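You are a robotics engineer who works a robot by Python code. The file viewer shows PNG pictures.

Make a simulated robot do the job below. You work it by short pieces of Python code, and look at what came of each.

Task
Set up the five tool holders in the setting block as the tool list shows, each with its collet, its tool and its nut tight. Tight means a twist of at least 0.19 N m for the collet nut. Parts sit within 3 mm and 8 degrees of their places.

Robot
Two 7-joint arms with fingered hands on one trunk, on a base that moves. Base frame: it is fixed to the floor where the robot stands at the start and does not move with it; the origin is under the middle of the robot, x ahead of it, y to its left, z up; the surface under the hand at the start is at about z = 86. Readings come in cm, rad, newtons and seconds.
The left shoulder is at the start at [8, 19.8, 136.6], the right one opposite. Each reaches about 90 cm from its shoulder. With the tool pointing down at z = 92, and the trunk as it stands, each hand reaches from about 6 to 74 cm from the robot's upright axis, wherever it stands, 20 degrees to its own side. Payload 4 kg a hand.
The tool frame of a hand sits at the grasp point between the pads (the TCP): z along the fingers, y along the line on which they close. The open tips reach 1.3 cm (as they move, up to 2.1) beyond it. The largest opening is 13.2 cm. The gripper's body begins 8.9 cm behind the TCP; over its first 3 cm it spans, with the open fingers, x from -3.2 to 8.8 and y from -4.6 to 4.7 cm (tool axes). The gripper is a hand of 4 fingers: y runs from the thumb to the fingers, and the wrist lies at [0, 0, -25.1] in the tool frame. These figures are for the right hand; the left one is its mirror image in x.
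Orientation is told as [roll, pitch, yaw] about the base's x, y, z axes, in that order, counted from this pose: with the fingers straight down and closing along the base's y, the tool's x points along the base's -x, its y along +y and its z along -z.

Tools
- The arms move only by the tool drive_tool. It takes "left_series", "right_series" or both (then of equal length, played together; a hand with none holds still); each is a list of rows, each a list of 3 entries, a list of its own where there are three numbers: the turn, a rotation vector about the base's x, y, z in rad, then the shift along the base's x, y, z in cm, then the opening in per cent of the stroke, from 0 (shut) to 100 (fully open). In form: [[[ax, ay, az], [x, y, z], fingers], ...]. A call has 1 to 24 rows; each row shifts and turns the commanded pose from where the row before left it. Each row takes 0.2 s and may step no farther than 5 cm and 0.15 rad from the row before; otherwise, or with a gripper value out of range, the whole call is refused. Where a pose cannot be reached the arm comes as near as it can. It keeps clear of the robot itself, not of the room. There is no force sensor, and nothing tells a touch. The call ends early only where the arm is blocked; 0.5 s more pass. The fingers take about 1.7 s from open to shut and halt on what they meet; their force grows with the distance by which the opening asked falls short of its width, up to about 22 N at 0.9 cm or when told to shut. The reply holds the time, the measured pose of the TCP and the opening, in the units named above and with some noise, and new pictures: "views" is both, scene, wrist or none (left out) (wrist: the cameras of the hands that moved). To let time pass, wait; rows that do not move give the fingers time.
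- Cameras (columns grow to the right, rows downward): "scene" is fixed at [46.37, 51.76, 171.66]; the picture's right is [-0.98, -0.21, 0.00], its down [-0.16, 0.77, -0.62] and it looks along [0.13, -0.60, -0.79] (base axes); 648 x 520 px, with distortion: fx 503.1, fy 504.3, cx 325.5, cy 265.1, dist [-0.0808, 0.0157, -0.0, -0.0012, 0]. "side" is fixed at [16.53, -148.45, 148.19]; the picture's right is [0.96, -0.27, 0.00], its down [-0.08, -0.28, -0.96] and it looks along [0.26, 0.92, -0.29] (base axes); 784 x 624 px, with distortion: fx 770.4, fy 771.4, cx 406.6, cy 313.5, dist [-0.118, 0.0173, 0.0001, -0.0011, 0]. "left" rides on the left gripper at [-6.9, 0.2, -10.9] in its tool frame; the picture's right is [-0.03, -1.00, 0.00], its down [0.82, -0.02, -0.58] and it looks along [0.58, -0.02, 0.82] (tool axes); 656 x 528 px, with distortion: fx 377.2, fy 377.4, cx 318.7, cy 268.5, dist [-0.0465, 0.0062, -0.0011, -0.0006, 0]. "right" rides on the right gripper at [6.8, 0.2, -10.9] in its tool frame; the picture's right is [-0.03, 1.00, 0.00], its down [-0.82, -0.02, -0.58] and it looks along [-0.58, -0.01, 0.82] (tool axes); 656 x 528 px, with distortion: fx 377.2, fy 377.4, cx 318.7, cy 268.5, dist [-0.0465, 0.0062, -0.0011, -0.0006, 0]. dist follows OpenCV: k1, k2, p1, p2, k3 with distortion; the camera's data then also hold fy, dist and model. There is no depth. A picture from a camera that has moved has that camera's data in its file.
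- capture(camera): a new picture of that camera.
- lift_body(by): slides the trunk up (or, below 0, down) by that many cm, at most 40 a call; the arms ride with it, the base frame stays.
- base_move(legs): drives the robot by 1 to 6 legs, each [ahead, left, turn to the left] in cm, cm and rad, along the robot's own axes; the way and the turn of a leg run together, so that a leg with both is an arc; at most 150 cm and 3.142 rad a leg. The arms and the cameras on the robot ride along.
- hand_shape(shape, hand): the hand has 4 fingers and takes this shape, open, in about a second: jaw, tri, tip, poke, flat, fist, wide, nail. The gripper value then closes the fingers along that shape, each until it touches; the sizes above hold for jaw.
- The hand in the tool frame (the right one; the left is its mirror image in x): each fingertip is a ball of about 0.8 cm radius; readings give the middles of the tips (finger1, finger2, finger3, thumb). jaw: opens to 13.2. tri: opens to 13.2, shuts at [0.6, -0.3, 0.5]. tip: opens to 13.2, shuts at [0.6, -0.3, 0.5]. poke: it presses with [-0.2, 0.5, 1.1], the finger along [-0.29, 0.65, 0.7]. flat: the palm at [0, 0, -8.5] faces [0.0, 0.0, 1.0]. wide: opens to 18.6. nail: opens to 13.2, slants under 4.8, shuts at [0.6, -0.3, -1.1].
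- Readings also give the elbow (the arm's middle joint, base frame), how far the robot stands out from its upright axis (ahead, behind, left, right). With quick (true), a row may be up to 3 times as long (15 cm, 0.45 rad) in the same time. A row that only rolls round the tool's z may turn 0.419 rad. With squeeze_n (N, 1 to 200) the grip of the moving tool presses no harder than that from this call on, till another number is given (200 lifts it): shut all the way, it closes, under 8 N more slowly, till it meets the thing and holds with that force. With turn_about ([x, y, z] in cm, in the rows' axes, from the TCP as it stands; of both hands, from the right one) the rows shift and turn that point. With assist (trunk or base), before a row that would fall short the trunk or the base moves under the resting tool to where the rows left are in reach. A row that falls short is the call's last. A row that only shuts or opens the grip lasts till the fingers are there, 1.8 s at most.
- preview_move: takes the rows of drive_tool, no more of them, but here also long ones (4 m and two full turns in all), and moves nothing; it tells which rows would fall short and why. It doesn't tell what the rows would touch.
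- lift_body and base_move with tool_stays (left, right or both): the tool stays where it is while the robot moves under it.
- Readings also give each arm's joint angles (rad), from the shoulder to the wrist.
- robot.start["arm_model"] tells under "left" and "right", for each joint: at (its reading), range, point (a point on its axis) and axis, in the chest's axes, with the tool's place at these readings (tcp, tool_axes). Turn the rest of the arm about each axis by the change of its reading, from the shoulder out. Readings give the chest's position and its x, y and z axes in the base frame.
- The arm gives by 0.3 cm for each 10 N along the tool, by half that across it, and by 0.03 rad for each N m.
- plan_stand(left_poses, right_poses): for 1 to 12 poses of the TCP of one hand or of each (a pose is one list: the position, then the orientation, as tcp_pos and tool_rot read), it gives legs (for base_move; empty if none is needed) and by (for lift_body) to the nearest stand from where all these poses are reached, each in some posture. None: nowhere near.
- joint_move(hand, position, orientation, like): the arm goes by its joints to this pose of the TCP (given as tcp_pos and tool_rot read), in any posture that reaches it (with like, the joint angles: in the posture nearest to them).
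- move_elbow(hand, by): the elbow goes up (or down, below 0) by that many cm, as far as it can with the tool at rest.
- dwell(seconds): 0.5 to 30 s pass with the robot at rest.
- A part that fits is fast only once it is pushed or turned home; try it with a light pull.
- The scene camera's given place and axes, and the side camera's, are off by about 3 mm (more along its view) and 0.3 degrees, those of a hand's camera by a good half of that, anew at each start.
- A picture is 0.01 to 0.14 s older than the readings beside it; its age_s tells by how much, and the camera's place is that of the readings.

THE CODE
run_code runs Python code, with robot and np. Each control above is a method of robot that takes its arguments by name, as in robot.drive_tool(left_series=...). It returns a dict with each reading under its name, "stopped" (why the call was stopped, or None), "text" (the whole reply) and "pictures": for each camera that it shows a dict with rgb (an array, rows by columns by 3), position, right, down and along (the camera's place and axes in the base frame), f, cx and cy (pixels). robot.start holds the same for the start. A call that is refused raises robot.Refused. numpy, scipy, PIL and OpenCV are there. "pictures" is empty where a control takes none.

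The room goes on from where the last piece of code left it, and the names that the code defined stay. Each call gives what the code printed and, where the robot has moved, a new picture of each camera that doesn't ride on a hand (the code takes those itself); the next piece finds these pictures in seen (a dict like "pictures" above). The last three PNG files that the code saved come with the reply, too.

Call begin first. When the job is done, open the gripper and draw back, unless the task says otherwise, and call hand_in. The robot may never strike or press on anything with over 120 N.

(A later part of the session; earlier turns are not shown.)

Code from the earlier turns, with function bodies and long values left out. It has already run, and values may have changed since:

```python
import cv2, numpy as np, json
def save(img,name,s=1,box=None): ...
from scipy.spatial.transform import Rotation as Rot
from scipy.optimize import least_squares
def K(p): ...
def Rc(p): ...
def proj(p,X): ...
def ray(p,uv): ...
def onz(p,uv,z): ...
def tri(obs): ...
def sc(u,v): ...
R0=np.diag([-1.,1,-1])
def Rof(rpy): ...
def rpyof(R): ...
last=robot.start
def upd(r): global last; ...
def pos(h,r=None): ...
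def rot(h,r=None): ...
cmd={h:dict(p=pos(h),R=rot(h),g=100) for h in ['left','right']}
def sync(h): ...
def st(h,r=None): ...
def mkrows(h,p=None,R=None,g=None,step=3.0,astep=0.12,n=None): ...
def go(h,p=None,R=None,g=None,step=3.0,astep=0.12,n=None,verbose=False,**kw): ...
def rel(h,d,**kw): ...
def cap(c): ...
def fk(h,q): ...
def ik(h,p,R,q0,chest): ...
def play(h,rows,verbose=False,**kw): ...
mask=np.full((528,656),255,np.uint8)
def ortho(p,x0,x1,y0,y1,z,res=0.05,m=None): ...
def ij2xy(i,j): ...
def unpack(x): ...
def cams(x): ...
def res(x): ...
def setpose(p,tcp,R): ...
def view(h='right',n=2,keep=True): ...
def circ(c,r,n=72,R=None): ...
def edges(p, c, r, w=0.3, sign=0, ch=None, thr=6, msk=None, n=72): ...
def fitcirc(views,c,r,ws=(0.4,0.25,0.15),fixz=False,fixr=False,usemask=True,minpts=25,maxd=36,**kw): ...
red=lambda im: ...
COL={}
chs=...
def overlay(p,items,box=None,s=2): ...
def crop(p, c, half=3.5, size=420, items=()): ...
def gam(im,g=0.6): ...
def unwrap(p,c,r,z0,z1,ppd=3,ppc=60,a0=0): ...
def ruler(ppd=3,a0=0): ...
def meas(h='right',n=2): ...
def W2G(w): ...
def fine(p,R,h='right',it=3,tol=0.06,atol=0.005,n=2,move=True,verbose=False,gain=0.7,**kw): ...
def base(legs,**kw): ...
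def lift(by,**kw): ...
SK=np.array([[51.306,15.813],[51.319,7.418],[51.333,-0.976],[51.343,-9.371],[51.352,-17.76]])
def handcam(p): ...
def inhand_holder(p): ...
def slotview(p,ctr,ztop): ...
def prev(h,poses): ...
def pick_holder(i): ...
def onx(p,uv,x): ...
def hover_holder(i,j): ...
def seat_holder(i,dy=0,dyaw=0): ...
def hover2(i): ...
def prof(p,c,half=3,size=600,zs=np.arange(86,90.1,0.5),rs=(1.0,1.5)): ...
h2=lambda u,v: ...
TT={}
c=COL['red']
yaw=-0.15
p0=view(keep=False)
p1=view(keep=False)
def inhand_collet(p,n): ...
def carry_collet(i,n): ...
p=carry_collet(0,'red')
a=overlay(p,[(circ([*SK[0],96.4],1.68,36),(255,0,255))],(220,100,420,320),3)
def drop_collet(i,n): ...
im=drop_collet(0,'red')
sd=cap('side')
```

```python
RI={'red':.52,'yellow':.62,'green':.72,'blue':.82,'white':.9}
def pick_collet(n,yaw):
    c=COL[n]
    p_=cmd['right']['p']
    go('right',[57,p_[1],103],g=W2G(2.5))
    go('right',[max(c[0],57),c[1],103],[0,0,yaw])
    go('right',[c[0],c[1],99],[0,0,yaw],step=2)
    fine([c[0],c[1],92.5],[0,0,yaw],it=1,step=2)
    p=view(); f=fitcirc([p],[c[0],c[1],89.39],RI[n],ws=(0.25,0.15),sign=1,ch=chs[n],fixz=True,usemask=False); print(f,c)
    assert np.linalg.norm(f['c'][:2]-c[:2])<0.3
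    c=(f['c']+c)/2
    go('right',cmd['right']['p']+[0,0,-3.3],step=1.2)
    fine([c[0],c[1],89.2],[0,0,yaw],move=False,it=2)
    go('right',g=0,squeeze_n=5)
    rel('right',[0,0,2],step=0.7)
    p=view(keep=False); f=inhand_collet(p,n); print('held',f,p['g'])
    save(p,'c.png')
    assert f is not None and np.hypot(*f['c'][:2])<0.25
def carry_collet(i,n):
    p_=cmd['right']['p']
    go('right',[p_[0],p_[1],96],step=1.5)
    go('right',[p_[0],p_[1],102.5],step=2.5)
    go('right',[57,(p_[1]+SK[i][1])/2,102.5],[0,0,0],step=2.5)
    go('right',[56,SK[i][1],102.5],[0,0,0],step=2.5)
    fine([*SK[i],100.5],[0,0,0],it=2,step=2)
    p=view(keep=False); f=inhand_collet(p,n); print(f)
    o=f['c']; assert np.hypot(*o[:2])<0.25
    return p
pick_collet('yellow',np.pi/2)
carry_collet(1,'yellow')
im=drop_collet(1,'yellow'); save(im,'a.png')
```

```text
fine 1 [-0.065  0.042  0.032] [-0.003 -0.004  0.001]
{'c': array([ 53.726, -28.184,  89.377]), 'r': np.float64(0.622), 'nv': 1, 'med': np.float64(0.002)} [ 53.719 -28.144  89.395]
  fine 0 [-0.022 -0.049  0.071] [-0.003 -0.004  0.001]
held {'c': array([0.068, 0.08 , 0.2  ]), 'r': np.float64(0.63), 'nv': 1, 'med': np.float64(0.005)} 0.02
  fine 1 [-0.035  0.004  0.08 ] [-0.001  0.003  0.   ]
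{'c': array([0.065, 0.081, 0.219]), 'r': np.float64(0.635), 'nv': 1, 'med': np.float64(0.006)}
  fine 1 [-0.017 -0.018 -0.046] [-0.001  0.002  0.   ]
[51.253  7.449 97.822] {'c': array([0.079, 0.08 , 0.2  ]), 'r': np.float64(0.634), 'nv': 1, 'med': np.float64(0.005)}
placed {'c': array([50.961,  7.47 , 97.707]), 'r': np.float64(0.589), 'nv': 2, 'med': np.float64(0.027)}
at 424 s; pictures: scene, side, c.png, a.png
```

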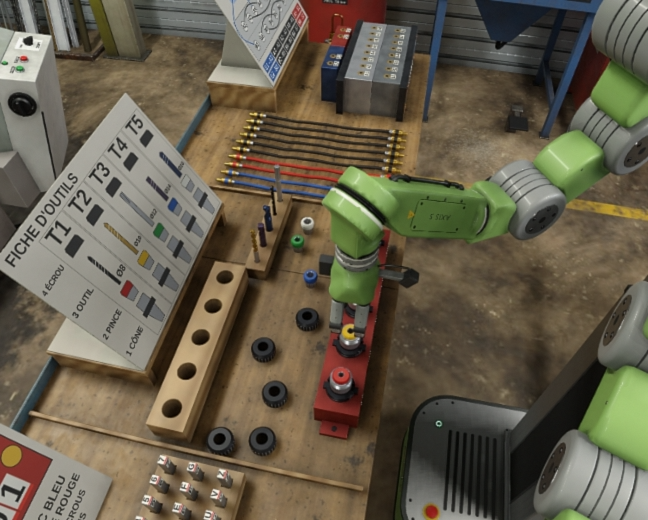

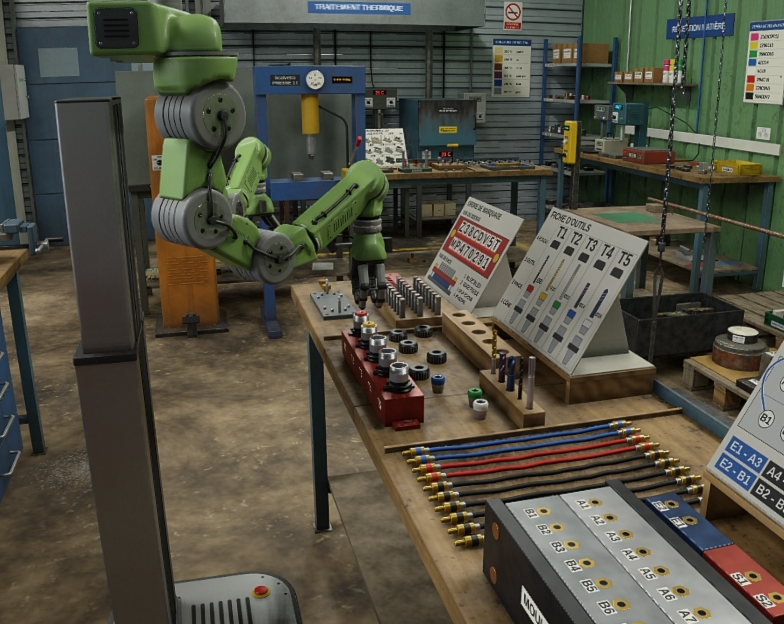

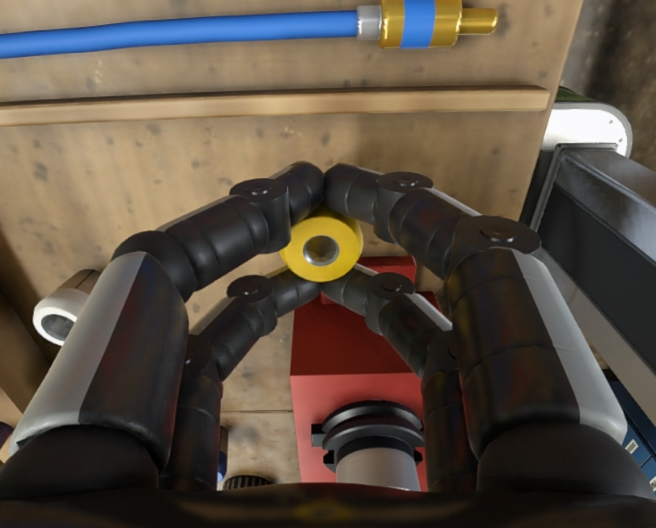

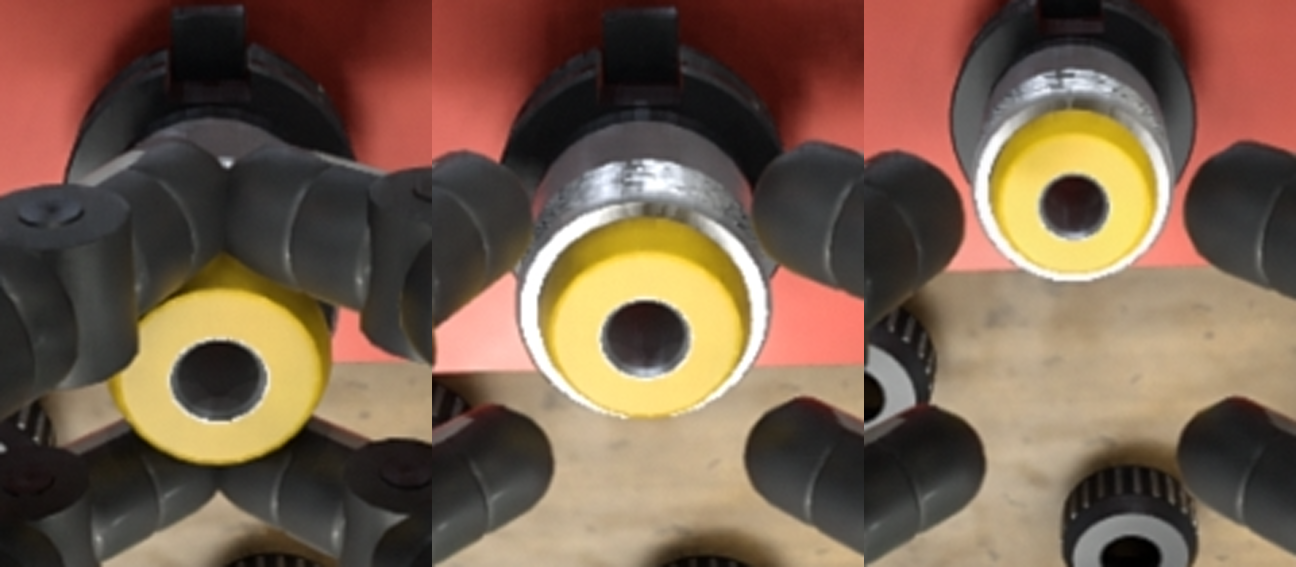

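```python
pick_collet('green',-0.16)
carry_collet(2,'green')
im=drop_collet(2,'green'); save(im,'a.png')
```

```text
fine 1 [-0.011 -0.041  0.105] [ 0.     0.005 -0.001]
{'c': array([ 66.972, -17.251,   4.634]), 'r': np.float64(0.728), 'nv': 1, 'med': np.float64(0.005)} [ 67.031 -17.253  89.391]
  fine 2 [ 0.063  0.034 -0.013] [ 0.004 -0.001 -0.002]
held {'c': array([ 0.126, -0.128,  0.2  ]), 'r': np.float64(0.739), 'nv': 1, 'med': np.float64(0.005)} 0.16
  fine 2 [ 0.037  0.016 -0.009] [ 0.001 -0.006 -0.001]
{'c': array([ 0.143, -0.124,  0.177]), 'r': np.float64(0.736), 'nv': 1, 'med': np.float64(0.004)}
  fine 1 [ 0.006  0.069 -0.07 ] [ 0.002  0.001 -0.   ]
[51.274 -0.957 97.72 ] {'c': array([ 0.097, -0.116, -0.573]), 'r': np.float64(0.761), 'nv': 1, 'med': np.float64(0.021)}
placed {'c': array([51.231, -0.955, 97.126]), 'r': np.float64(0.71), 'nv': 2, 'med': np.float64(0.033)}
at 465 s; pictures: scene, side, c.png, a.png
```

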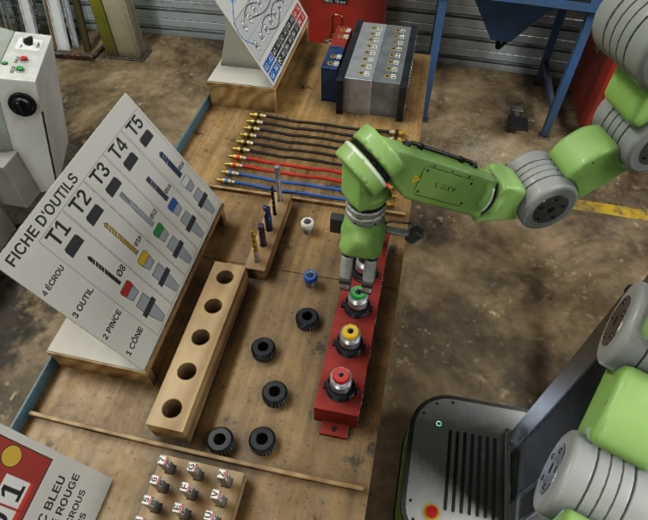

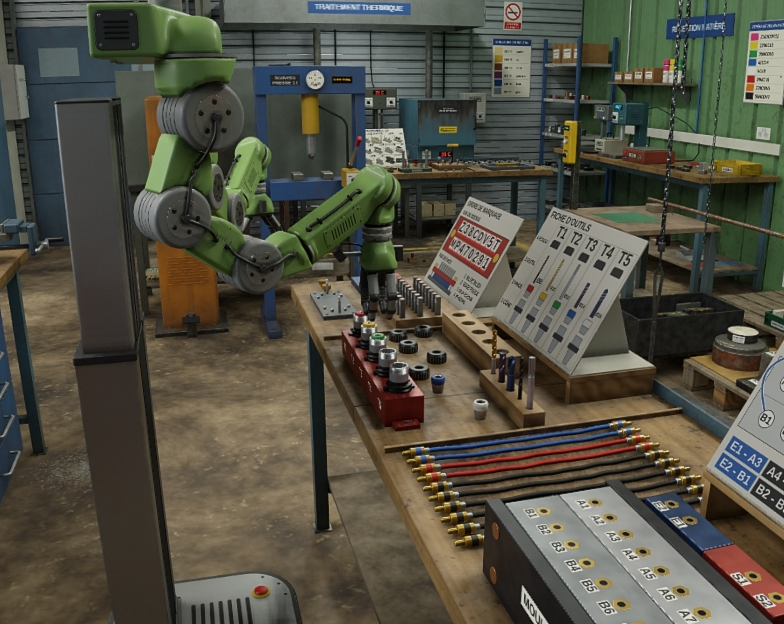

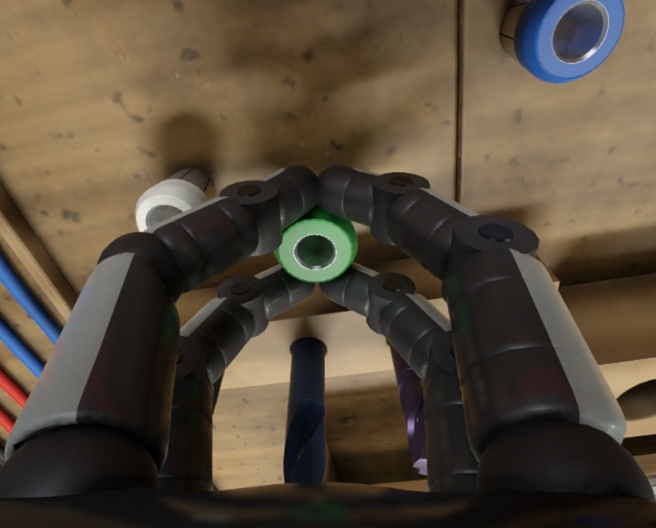

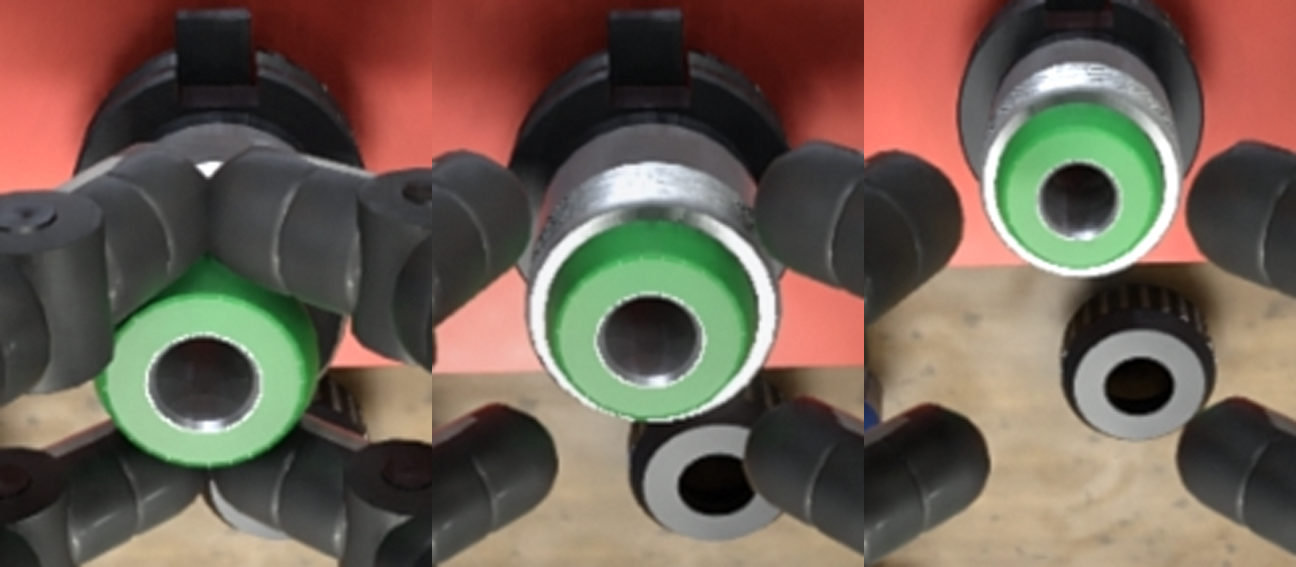

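```python
def fitcirc(views,c,r,ws=(0.4,0.25,0.15),fixz=False,fixr=False,usemask=True,minpts=25,maxd=36,**kw):
    c=np.array(c,float)
    for w in ws:
        E=[]
        for p in views:
            if np.linalg.norm(p['position']-c)>maxd: continue
            e=edges(p,c,r,w,msk=mask if usemask else None,**kw)
            if len(e)>=minpts: E.append((p['position'],ray(p,e)))
        if not E: return None
        o=np.vstack([np.tile(a,(len(b),1)) for a,b in E]); dd=np.vstack([b for a,b in E])
        x0=np.r_[c,r]; free=np.array([True,True,not fixz,not fixr])
        def f(y):
            x=x0.copy(); x[free]=y
            Q=o+dd*((x[2]-o[:,2])/dd[:,2])[:,None]
            return np.hypot(Q[:,0]-x[0],Q[:,1]-x[1])-x[3]
        so=least_squares(f,x0[free],loss='cauchy',f_scale=0.04)
        x0[free]=so.x; c=x0[:3].copy(); r=float(x0[3])
    return dict(c=c,r=round(r,3),nv=len(E),n=len(dd),med=round(float(np.median(abs(so.fun))),3))
pick_collet('blue',np.pi/2)
carry_collet(3,'blue')
im=drop_collet(3,'blue'); save(im,'a.png')
```

```text
fine 1 [-0.024  0.02  -0.102] [0.001 0.003 0.001]
{'c': array([62.151, -8.446, 89.39 ]), 'r': 0.825, 'nv': 1, 'n': 72, 'med': 0.002} [62.162 -8.479 89.404]
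  fine 0 [-0.017  0.039  0.048] [0.001 0.003 0.002]
held {'c': array([ 0.1  , -0.113,  0.2  ]), 'r': 0.828, 'nv': 1, 'n': 72, 'med': 0.003} 0.09
  fine 2 [ 0.047  0.012 -0.103] [-0.002 -0.002  0.001]
{'c': array([ 0.099, -0.119,  0.2  ]), 'r': 0.828, 'nv': 1, 'n': 72, 'med': 0.004}
  fine 1 [-0.036  0.007 -0.046] [-0.    -0.003 -0.004]
[51.392 -9.402 97.804] {'c': array([ 0.104, -0.123,  0.2  ]), 'r': 0.828, 'nv': 1, 'n': 72, 'med': 0.004}
placed {'c': array([51.13 , -9.383, 97.307]), 'r': 0.803, 'nv': 2, 'n': 144, 'med': 0.007}
at 503 s; pictures: scene, side, c.png, a.png
```

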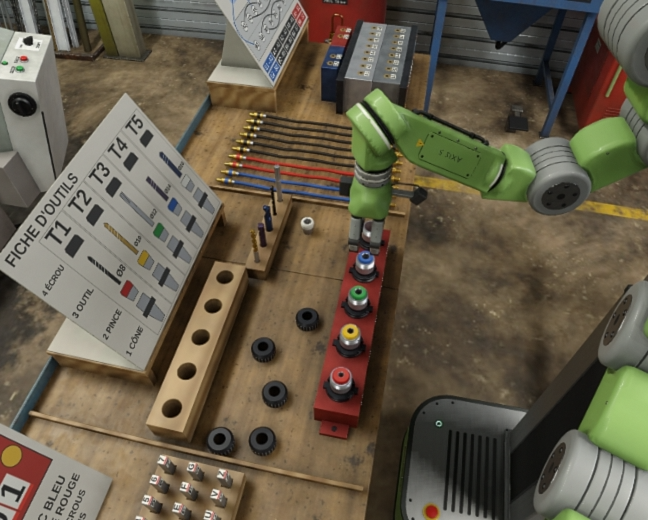

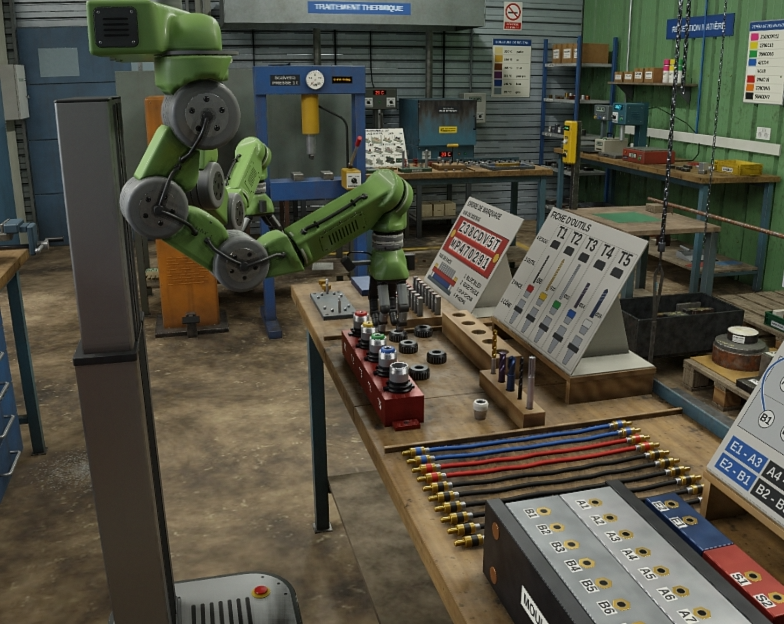

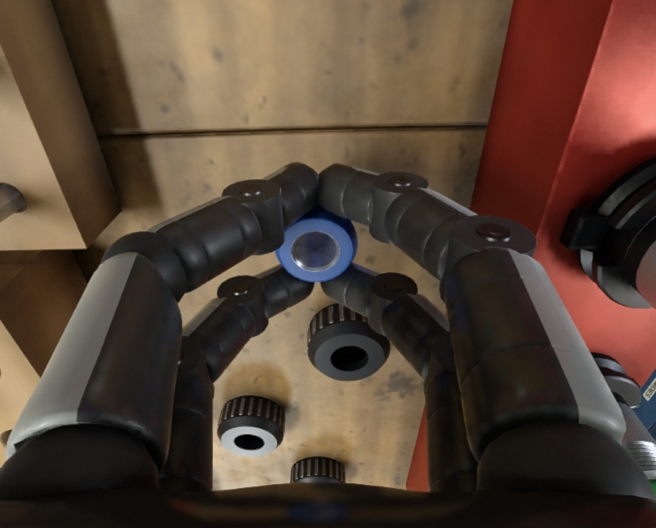

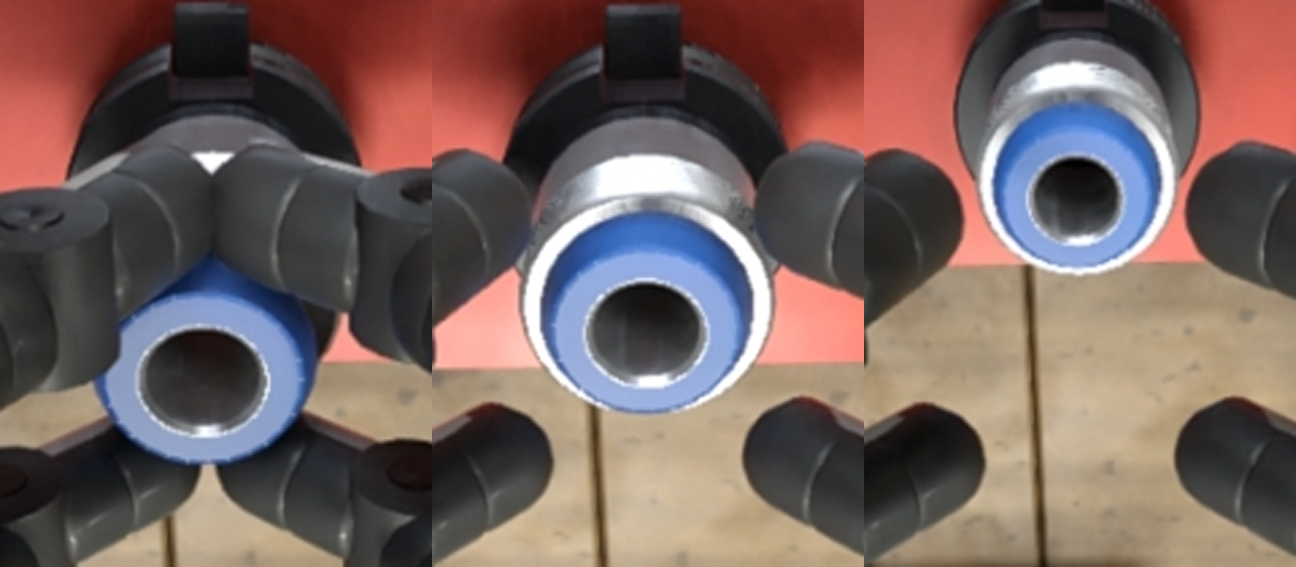

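```python
assert last['right_grip_width']>2 and pos('right')[2]>101
RI['white']=0.86
pick_collet('white',0)
carry_collet(4,'white')
im=drop_collet(4,'white'); save(im,'b.png')
```

```text
fine 1 [-0.041  0.053  0.077] [-0.001  0.003 -0.005]
{'c': array([ 66.133, -22.901,  89.39 ]), 'r': 0.88, 'nv': 1, 'n': 72, 'med': 0.006} [ 66.116 -22.864  89.344]
  fine 1 [ 0.023  0.046 -0.072] [-0.     0.     0.004]
held {'c': array([0.094, 0.021, 0.2  ]), 'r': 0.899, 'nv': 1, 'n': 72, 'med': 0.006} 0.11
  fine 2 [-0.039  0.012 -0.082] [-0.    -0.    -0.006]
{'c': array([0.1 , 0.03, 0.2 ]), 'r': 0.895, 'nv': 1, 'n': 72, 'med': 0.005}
  fine 1 [-0.014 -0.058  0.116] [ 0.001 -0.002  0.005]
[ 51.312 -17.82   97.773] {'c': array([0.111, 0.037, 0.2  ]), 'r': 0.897, 'nv': 1, 'n': 72, 'med': 0.006}
placed {'c': array([ 51.427, -17.778,  96.963]), 'r': 0.877, 'nv': 2, 'n': 144, 'med': 0.01}
at 538 s; pictures: scene, side, c.png, b.png
```

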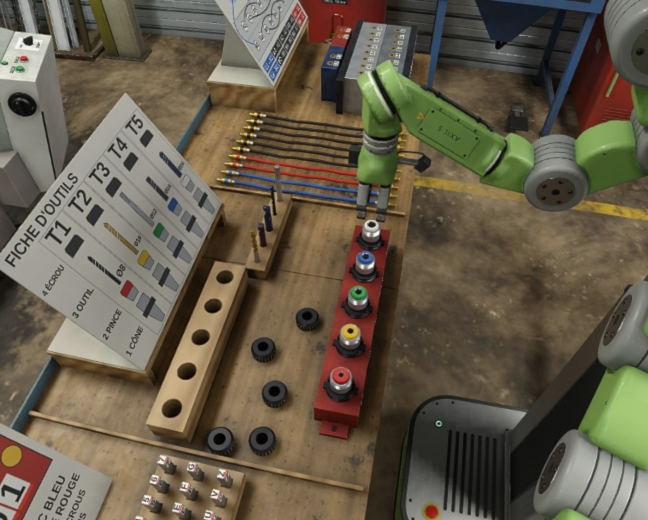

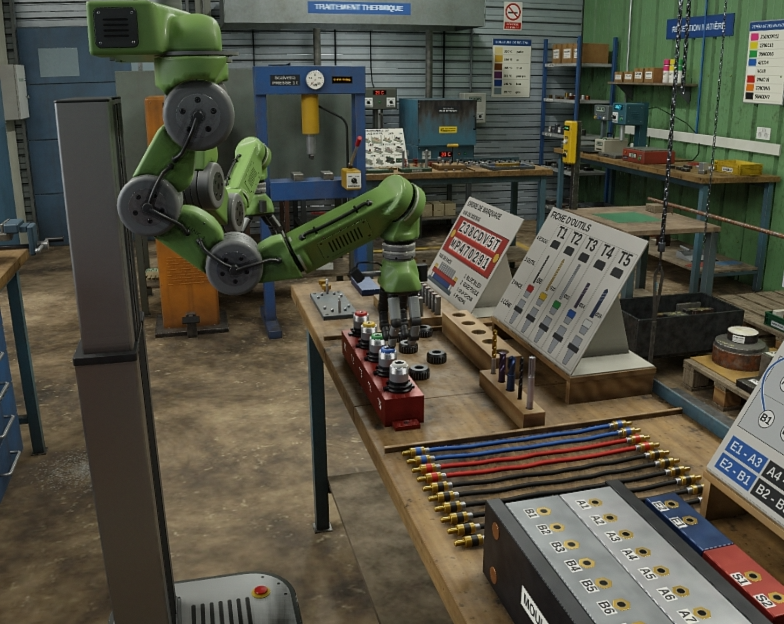

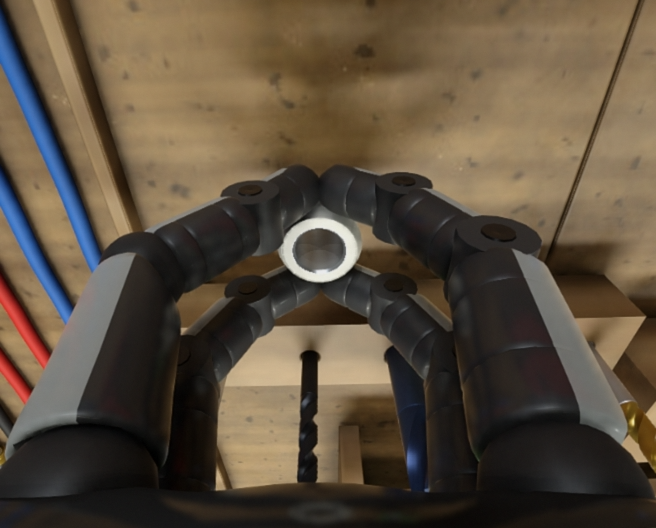

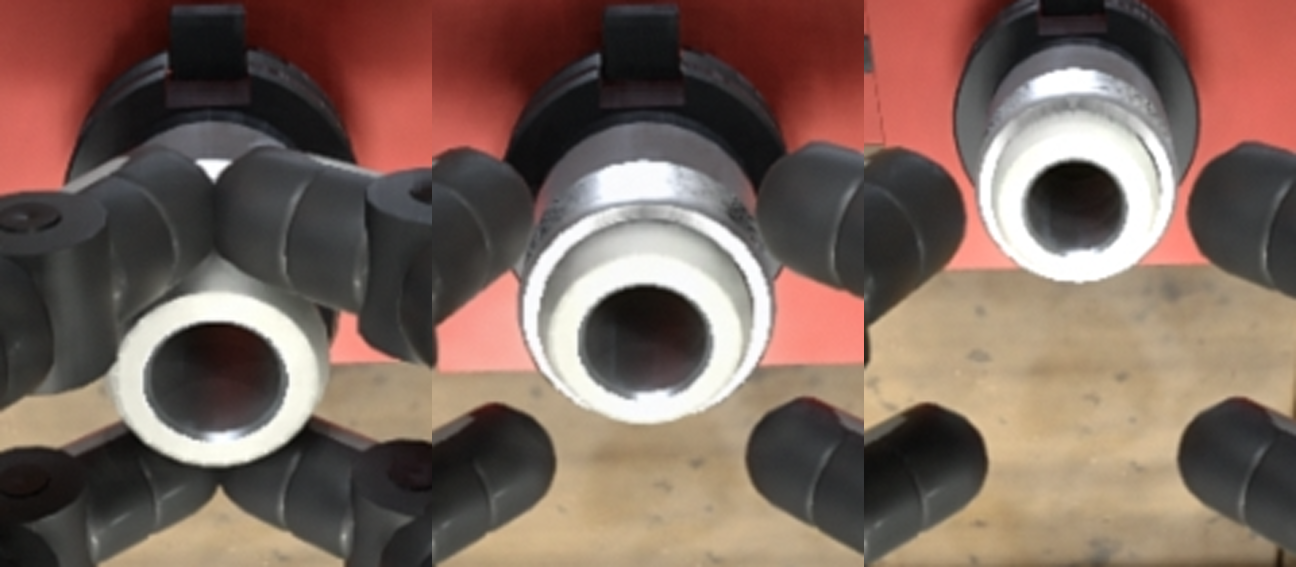

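```python
TOOL={'gold':dict(xy=[73.79,-9.84],r=.5,i=1,zg=94.0),'purple':dict(xy=[73.75,-14.40],r=.7,i=3,zg=93.2),'blueT':dict(xy=[73.77,-18.98],r=.8,i=4,zg=93.2),'black':dict(xy=[73.77,-23.57],r=.4,i=0,zg=93.6),'silver':dict(xy=[73.77,-28.11],r=.6,i=2,zg=94.2)}
T=TOOL['gold']
go('right',[60,-12,106],[0,0,0.5],g=W2G(2*T['r']+1.4))
go('right',[70,-8,104],[0,0,np.pi/2])
fine([T['xy'][0],T['xy'][1]+1.8,102],[0,0,np.pi/2],it=1)
p=view()
def axis_pts(xy,z0,z1): return np.array([[xy[0],xy[1],z] for z in np.arange(z0,z1,0.5)])
it=[(axis_pts(TOOL[k]['xy'],89.45,TT[k][2]+0.01),(0,255,0)) for k in TOOL]
save(overlay(p,it,(120,0,520,320),3),'a.png')
```

```text
fine 1 [ 0.089 -0.055  0.081] [ 0.001 -0.004 -0.001]
at 547 s; pictures: scene, side, a.png
```

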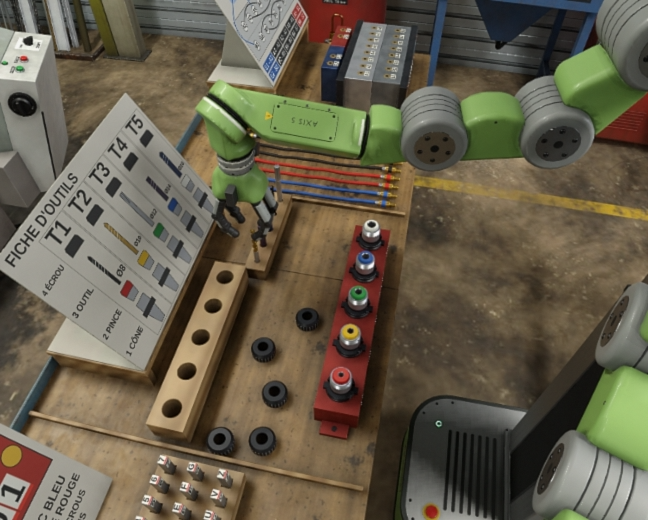

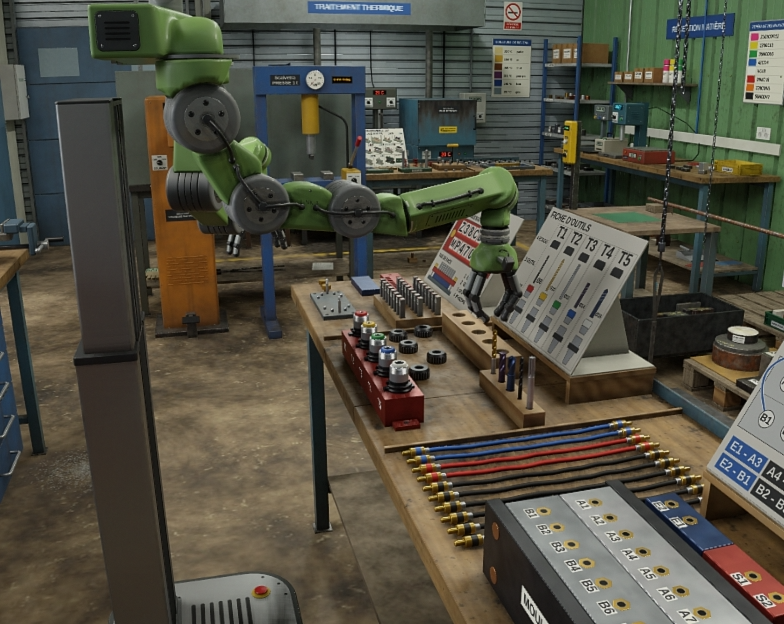

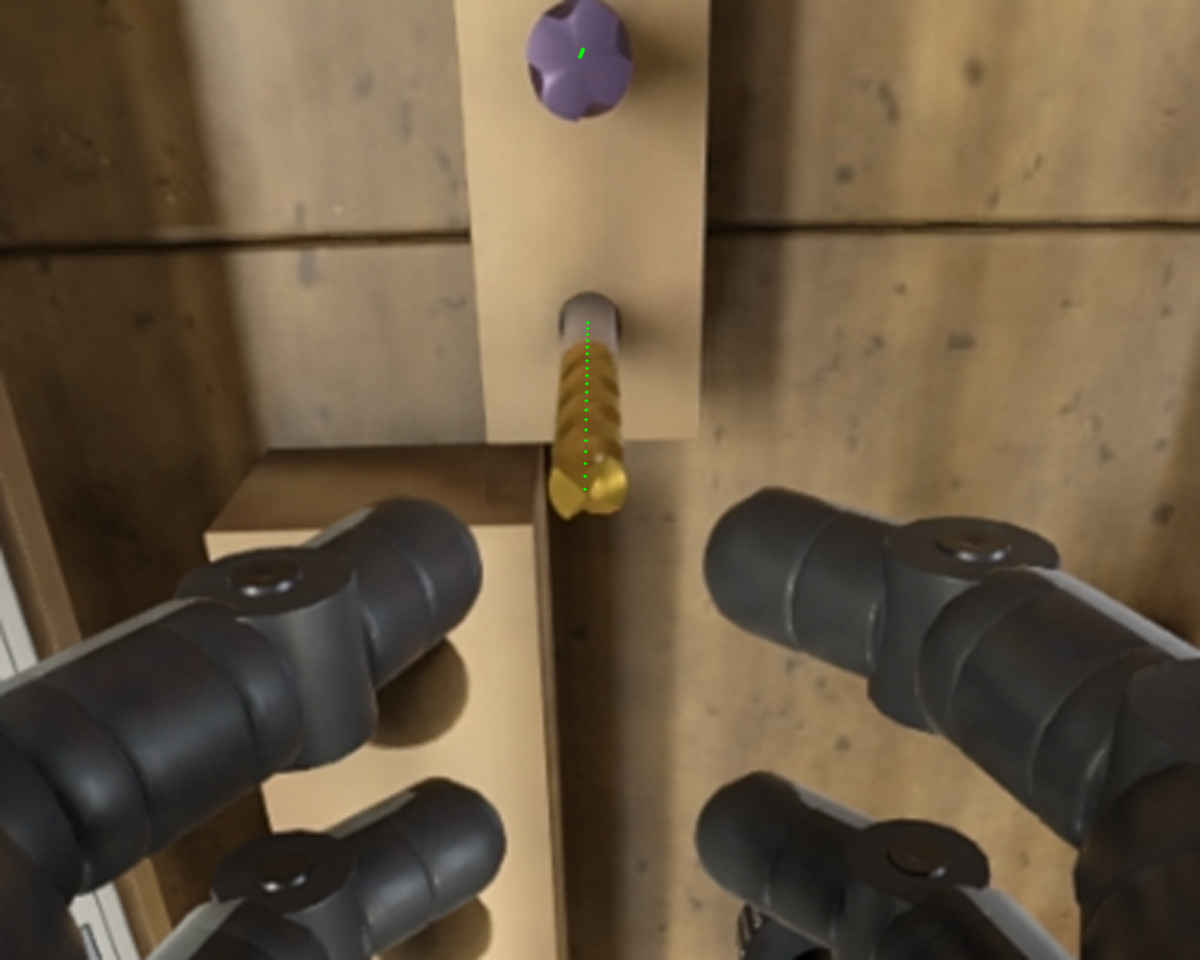

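```python
tp=[T['xy'][0]-0.02,T['xy'][1]+1.8,T['zg']+0.5]
go('right',cmd['right']['p']+[0,0,tp[2]-102],step=1.5)
fine(tp,[0,0,np.pi/2],move=False,it=3,tol=0.05)
p0=view(keep=False)
go('right',g=0,squeeze_n=10)
p1=view(keep=False); print(p1['tips'],p1['g'],p1['tcp'])
rel('right',[0,0,1],step=0.5)
p2=view(keep=False); print(p2['tips'],p2['g'],p2['tcp'])
save(np.hstack([overlay(q,[],(250,60,390,320),3) for q in (p0,p1,p2)]),'a.png')
```

```text
fine 1 [ 0.041 -0.016 -0.005] [ 0.001 -0.003 -0.001]
[[ 1.79  1.19  0.55]
 [-1.79  0.47  0.37]
 [-1.74 -0.53  0.46]
 [ 1.96 -0.95  0.53]] 0.25 [73.734 -8.023 94.481]
[[ 1.79  1.19  0.55]
 [-1.79  0.47  0.37]
 [-1.74 -0.53  0.46]
 [ 1.96 -0.95  0.53]] 0.25 [73.86  -8.078 95.379]
at 555 s; pictures: scene, side, a.png
```

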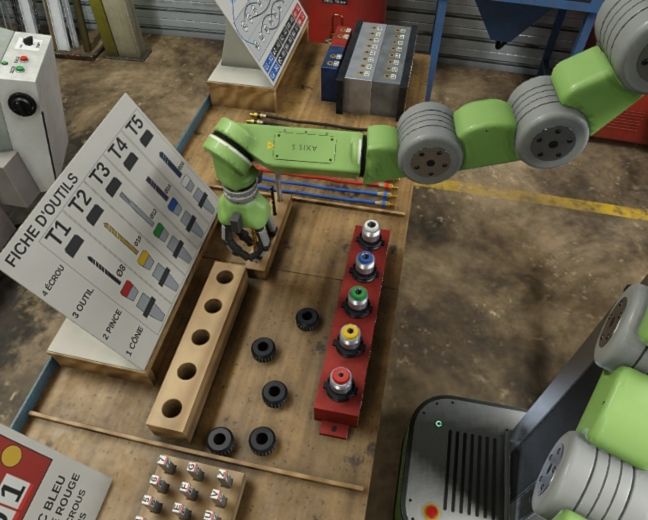

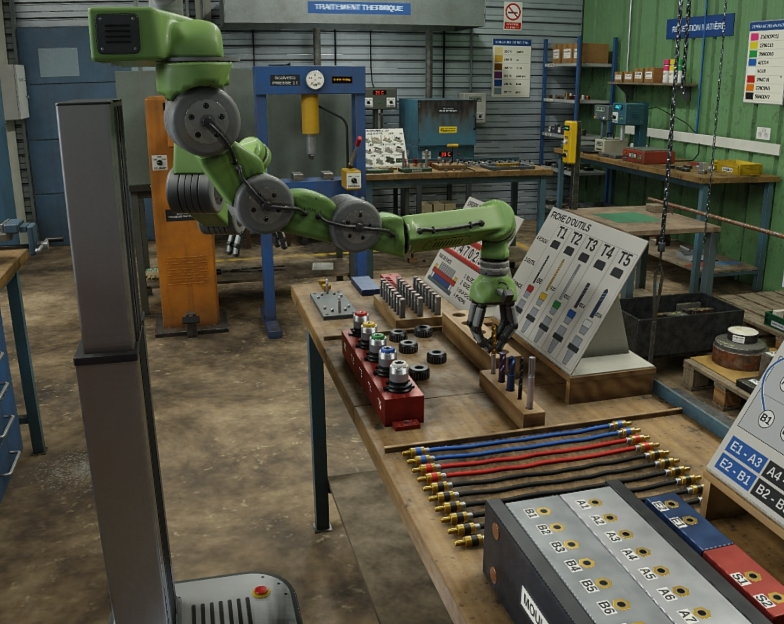

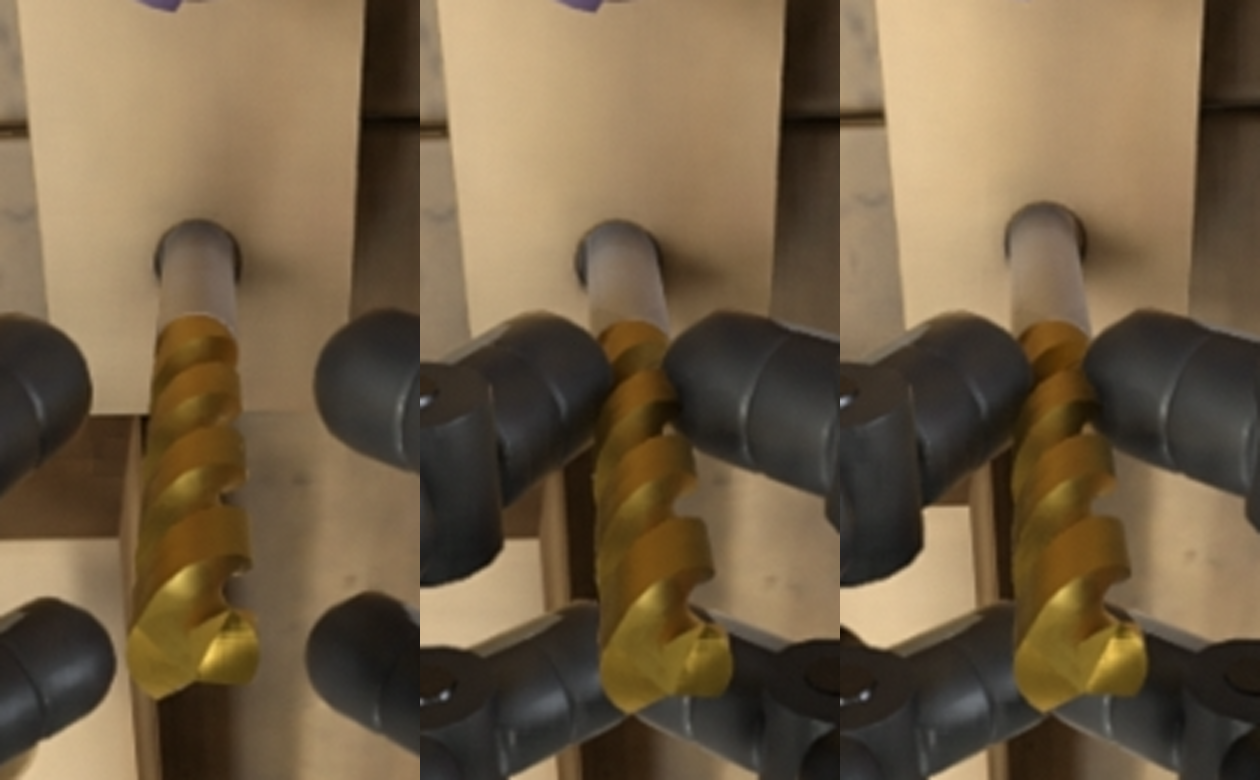

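```python
rel('right',[0,0,3.5],step=0.7)
p3=view(keep=False)
rel('right',[0,0,7],step=1.5)
go('right',[62,-4,106],[0,0,0.8],step=2)
go('right',[60,3,106],[0,0,0],step=2)
p4=view(keep=False); print(p4['tips'],p4['g'],p4['tcp'])
save(np.hstack([overlay(q,[],(250,60,390,320),3) for q in (p3,p4)]),'a.png')
# left observer pose
pl=cap('left'); print(pl['position'],pos('left'))
LT=np.array([-6.9,0.2,-10.9])
def obs_pose(target,phi,dist=30,el=np.radians(20)):
    # camera looks at target along heading phi, el below the horizon
    a=np.array([np.cos(phi)*np.cos(el),np.sin(phi)*np.cos(el),-np.sin(el)])
    cpos=np.array(target)-dist*a
    tilt=np.pi/2-el-np.radians(35.3)
    R=Rot.from_euler('z',phi+np.pi).as_matrix()@Rot.from_euler('y',tilt).as_matrix()@R0
    return cpos-R@LT,R,cpos
chest=np.array(last['chest position']); ql=np.array(last['left_joint angles'])
for i in range(5):
    for ph in (-124,-50):
        tp_,R_,cp=obs_pose([*SK[i],98.5],np.radians(ph))
        q,e=ik('left',tp_,R_,ql,chest); print(i,ph,tp_,cp,rpyof(R_),q,round(e,2), R_@[0.58,0,0.82])
```

```text
[[ 1.78  1.07  0.5 ]
 [-1.79  0.47  0.37]
 [-1.74 -0.53  0.46]
 [ 1.96 -0.95  0.53]] 0.25 [ 60.083   2.939 105.951]
[ 29.25  66.9  114.75] [ 32.08  60.77 103.85]
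0 -124 [ 60.594  29.225 103.727] [ 67.07   39.184 108.761] [0.    0.606 0.977] [ 0.329  0.342  1.047  0.199  2.253  2.852 -2.106] 0.0 [-0.528 -0.782 -0.344]
0 -50 [ 40.974  28.438 103.727] [ 33.185  37.408 108.761] [0.    0.606 2.269] [ 0.849 -0.744  0.729  2.064  2.59   2.795 -1.062] 0.0 [ 0.607 -0.723 -0.344]
1 -124 [ 60.607  20.83  103.727] [ 67.083  30.789 108.761] [0.    0.606 0.977] [ 0.173  0.206  1.087  0.368  2.336  2.852 -1.911] 0.0 [-0.528 -0.782 -0.344]
1 -50 [ 40.987  20.043 103.727] [ 33.198  29.013 108.761] [0.    0.606 2.269] [ 0.481 -0.64   0.267  2.465  2.852  2.402 -0.435] 0.0 [ 0.607 -0.723 -0.344]
2 -124 [ 60.621  12.436 103.727] [ 67.097  22.395 108.761] [0.    0.606 0.977] [ 0.009  0.19   0.937  0.628  2.414  2.852 -1.698] 0.0 [-0.528 -0.782 -0.344]
2 -50 [ 41.001  11.649 103.727] [ 33.212  20.619 108.761] [0.    0.606 2.269] [-0.122 -0.627  0.173  2.556  2.852  2.02   0.268] 0.49 [ 0.607 -0.723 -0.344]
3 -124 [ 60.631   4.041 103.727] [ 67.107  14.    108.761] [0.    0.606 0.977] [-0.156  0.31   0.626  0.903  2.536  2.782 -1.43 ] 0.0 [-0.528 -0.782 -0.344]
3 -50 [ 41.011   3.254 103.727] [ 33.222  12.224 108.761] [0.    0.606 2.269] [-0.612 -0.756  0.522  2.289  2.742  1.769  0.792] 0.0 [ 0.607 -0.723 -0.344]
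4 -124 [ 60.64   -4.348 103.727] [ 67.116   5.611 108.761] [0.    0.606 0.977] [-0.313  0.405  0.577  0.815  2.796  2.476 -1.065] 0.0 [-0.528 -0.782 -0.344]
4 -50 [ 41.02   -5.135 103.727] [ 33.231   3.835 108.761] [0.    0.606 2.269] [-0.92  -0.545  0.536  2.128  2.538  1.832  1.034] 0.0 [ 0.607 -0.723 -0.344]
at 564 s; pictures: scene, side, a.png
```

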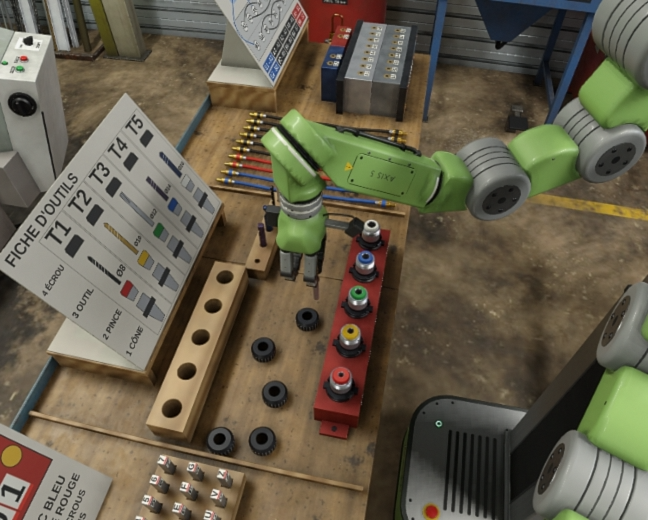

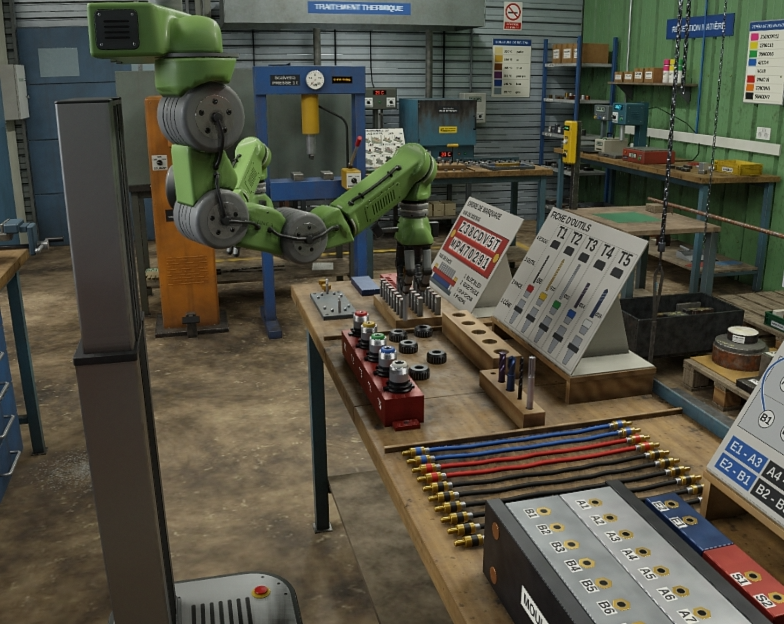

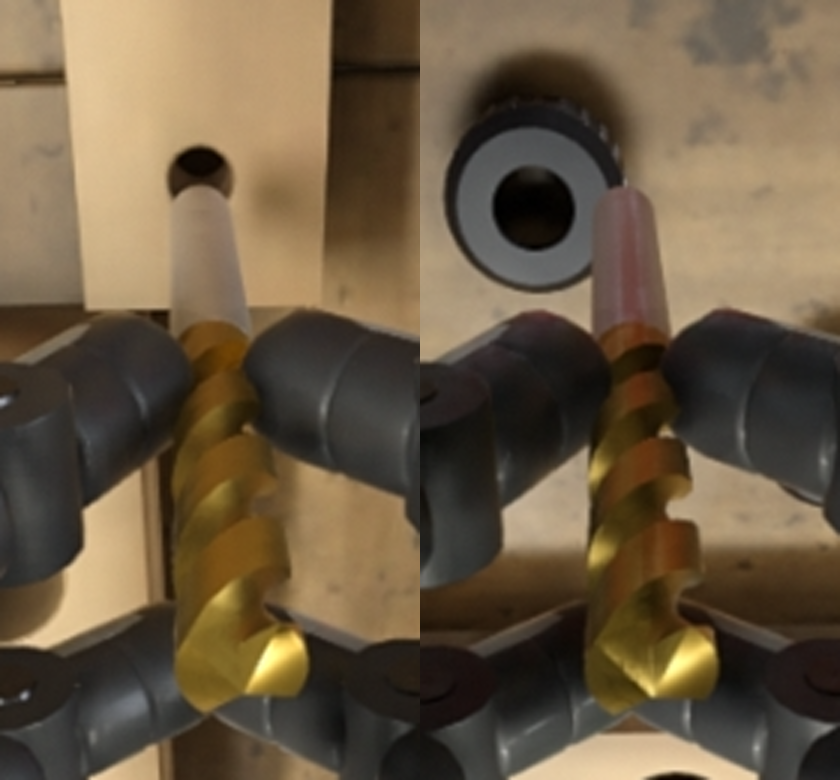

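```python
tpL,RL,cp=obs_pose([*SK[1],99],np.radians(-128),dist=32)
print(tpL,rpyof(RL))
go('left',[45,52,108],[0,0.2,1.5],g=60)
go('left',[60,35,108],[0,0.5,1.0])
go('left',tpL,RL); st('left')
go('right',[58,SK[1][1],106.5],[0,0,0],step=2)
fine([SK[1][0]+1.8,SK[1][1],106.5],[0,0,0],it=1,step=2)
pr=view(keep=False); pl=view('left',keep=False)
save(pl,'a.png',1.5)
save(np.hstack([overlay(pr,[],(250,60,390,320),3),crop(pl,[*SK[1],103],9,780)]),'b.png')
```

```text
[ 62.677  21.631 104.911] [0.    0.606 0.908]
left t 569.9 p [62.64, 21.52, 104.99] r [0.003, 0.608, 0.913] w 8.06 q [0.173, 0.361, 1.028, 0.25, 2.281, 2.88, -2.014] cmd [ 62.677  21.631 104.911] stop None
  fine 1 [ 0.028  0.023 -0.056] [-0.001  0.006 -0.001]
at 577 s; pictures: scene, side, a.png, b.png
```

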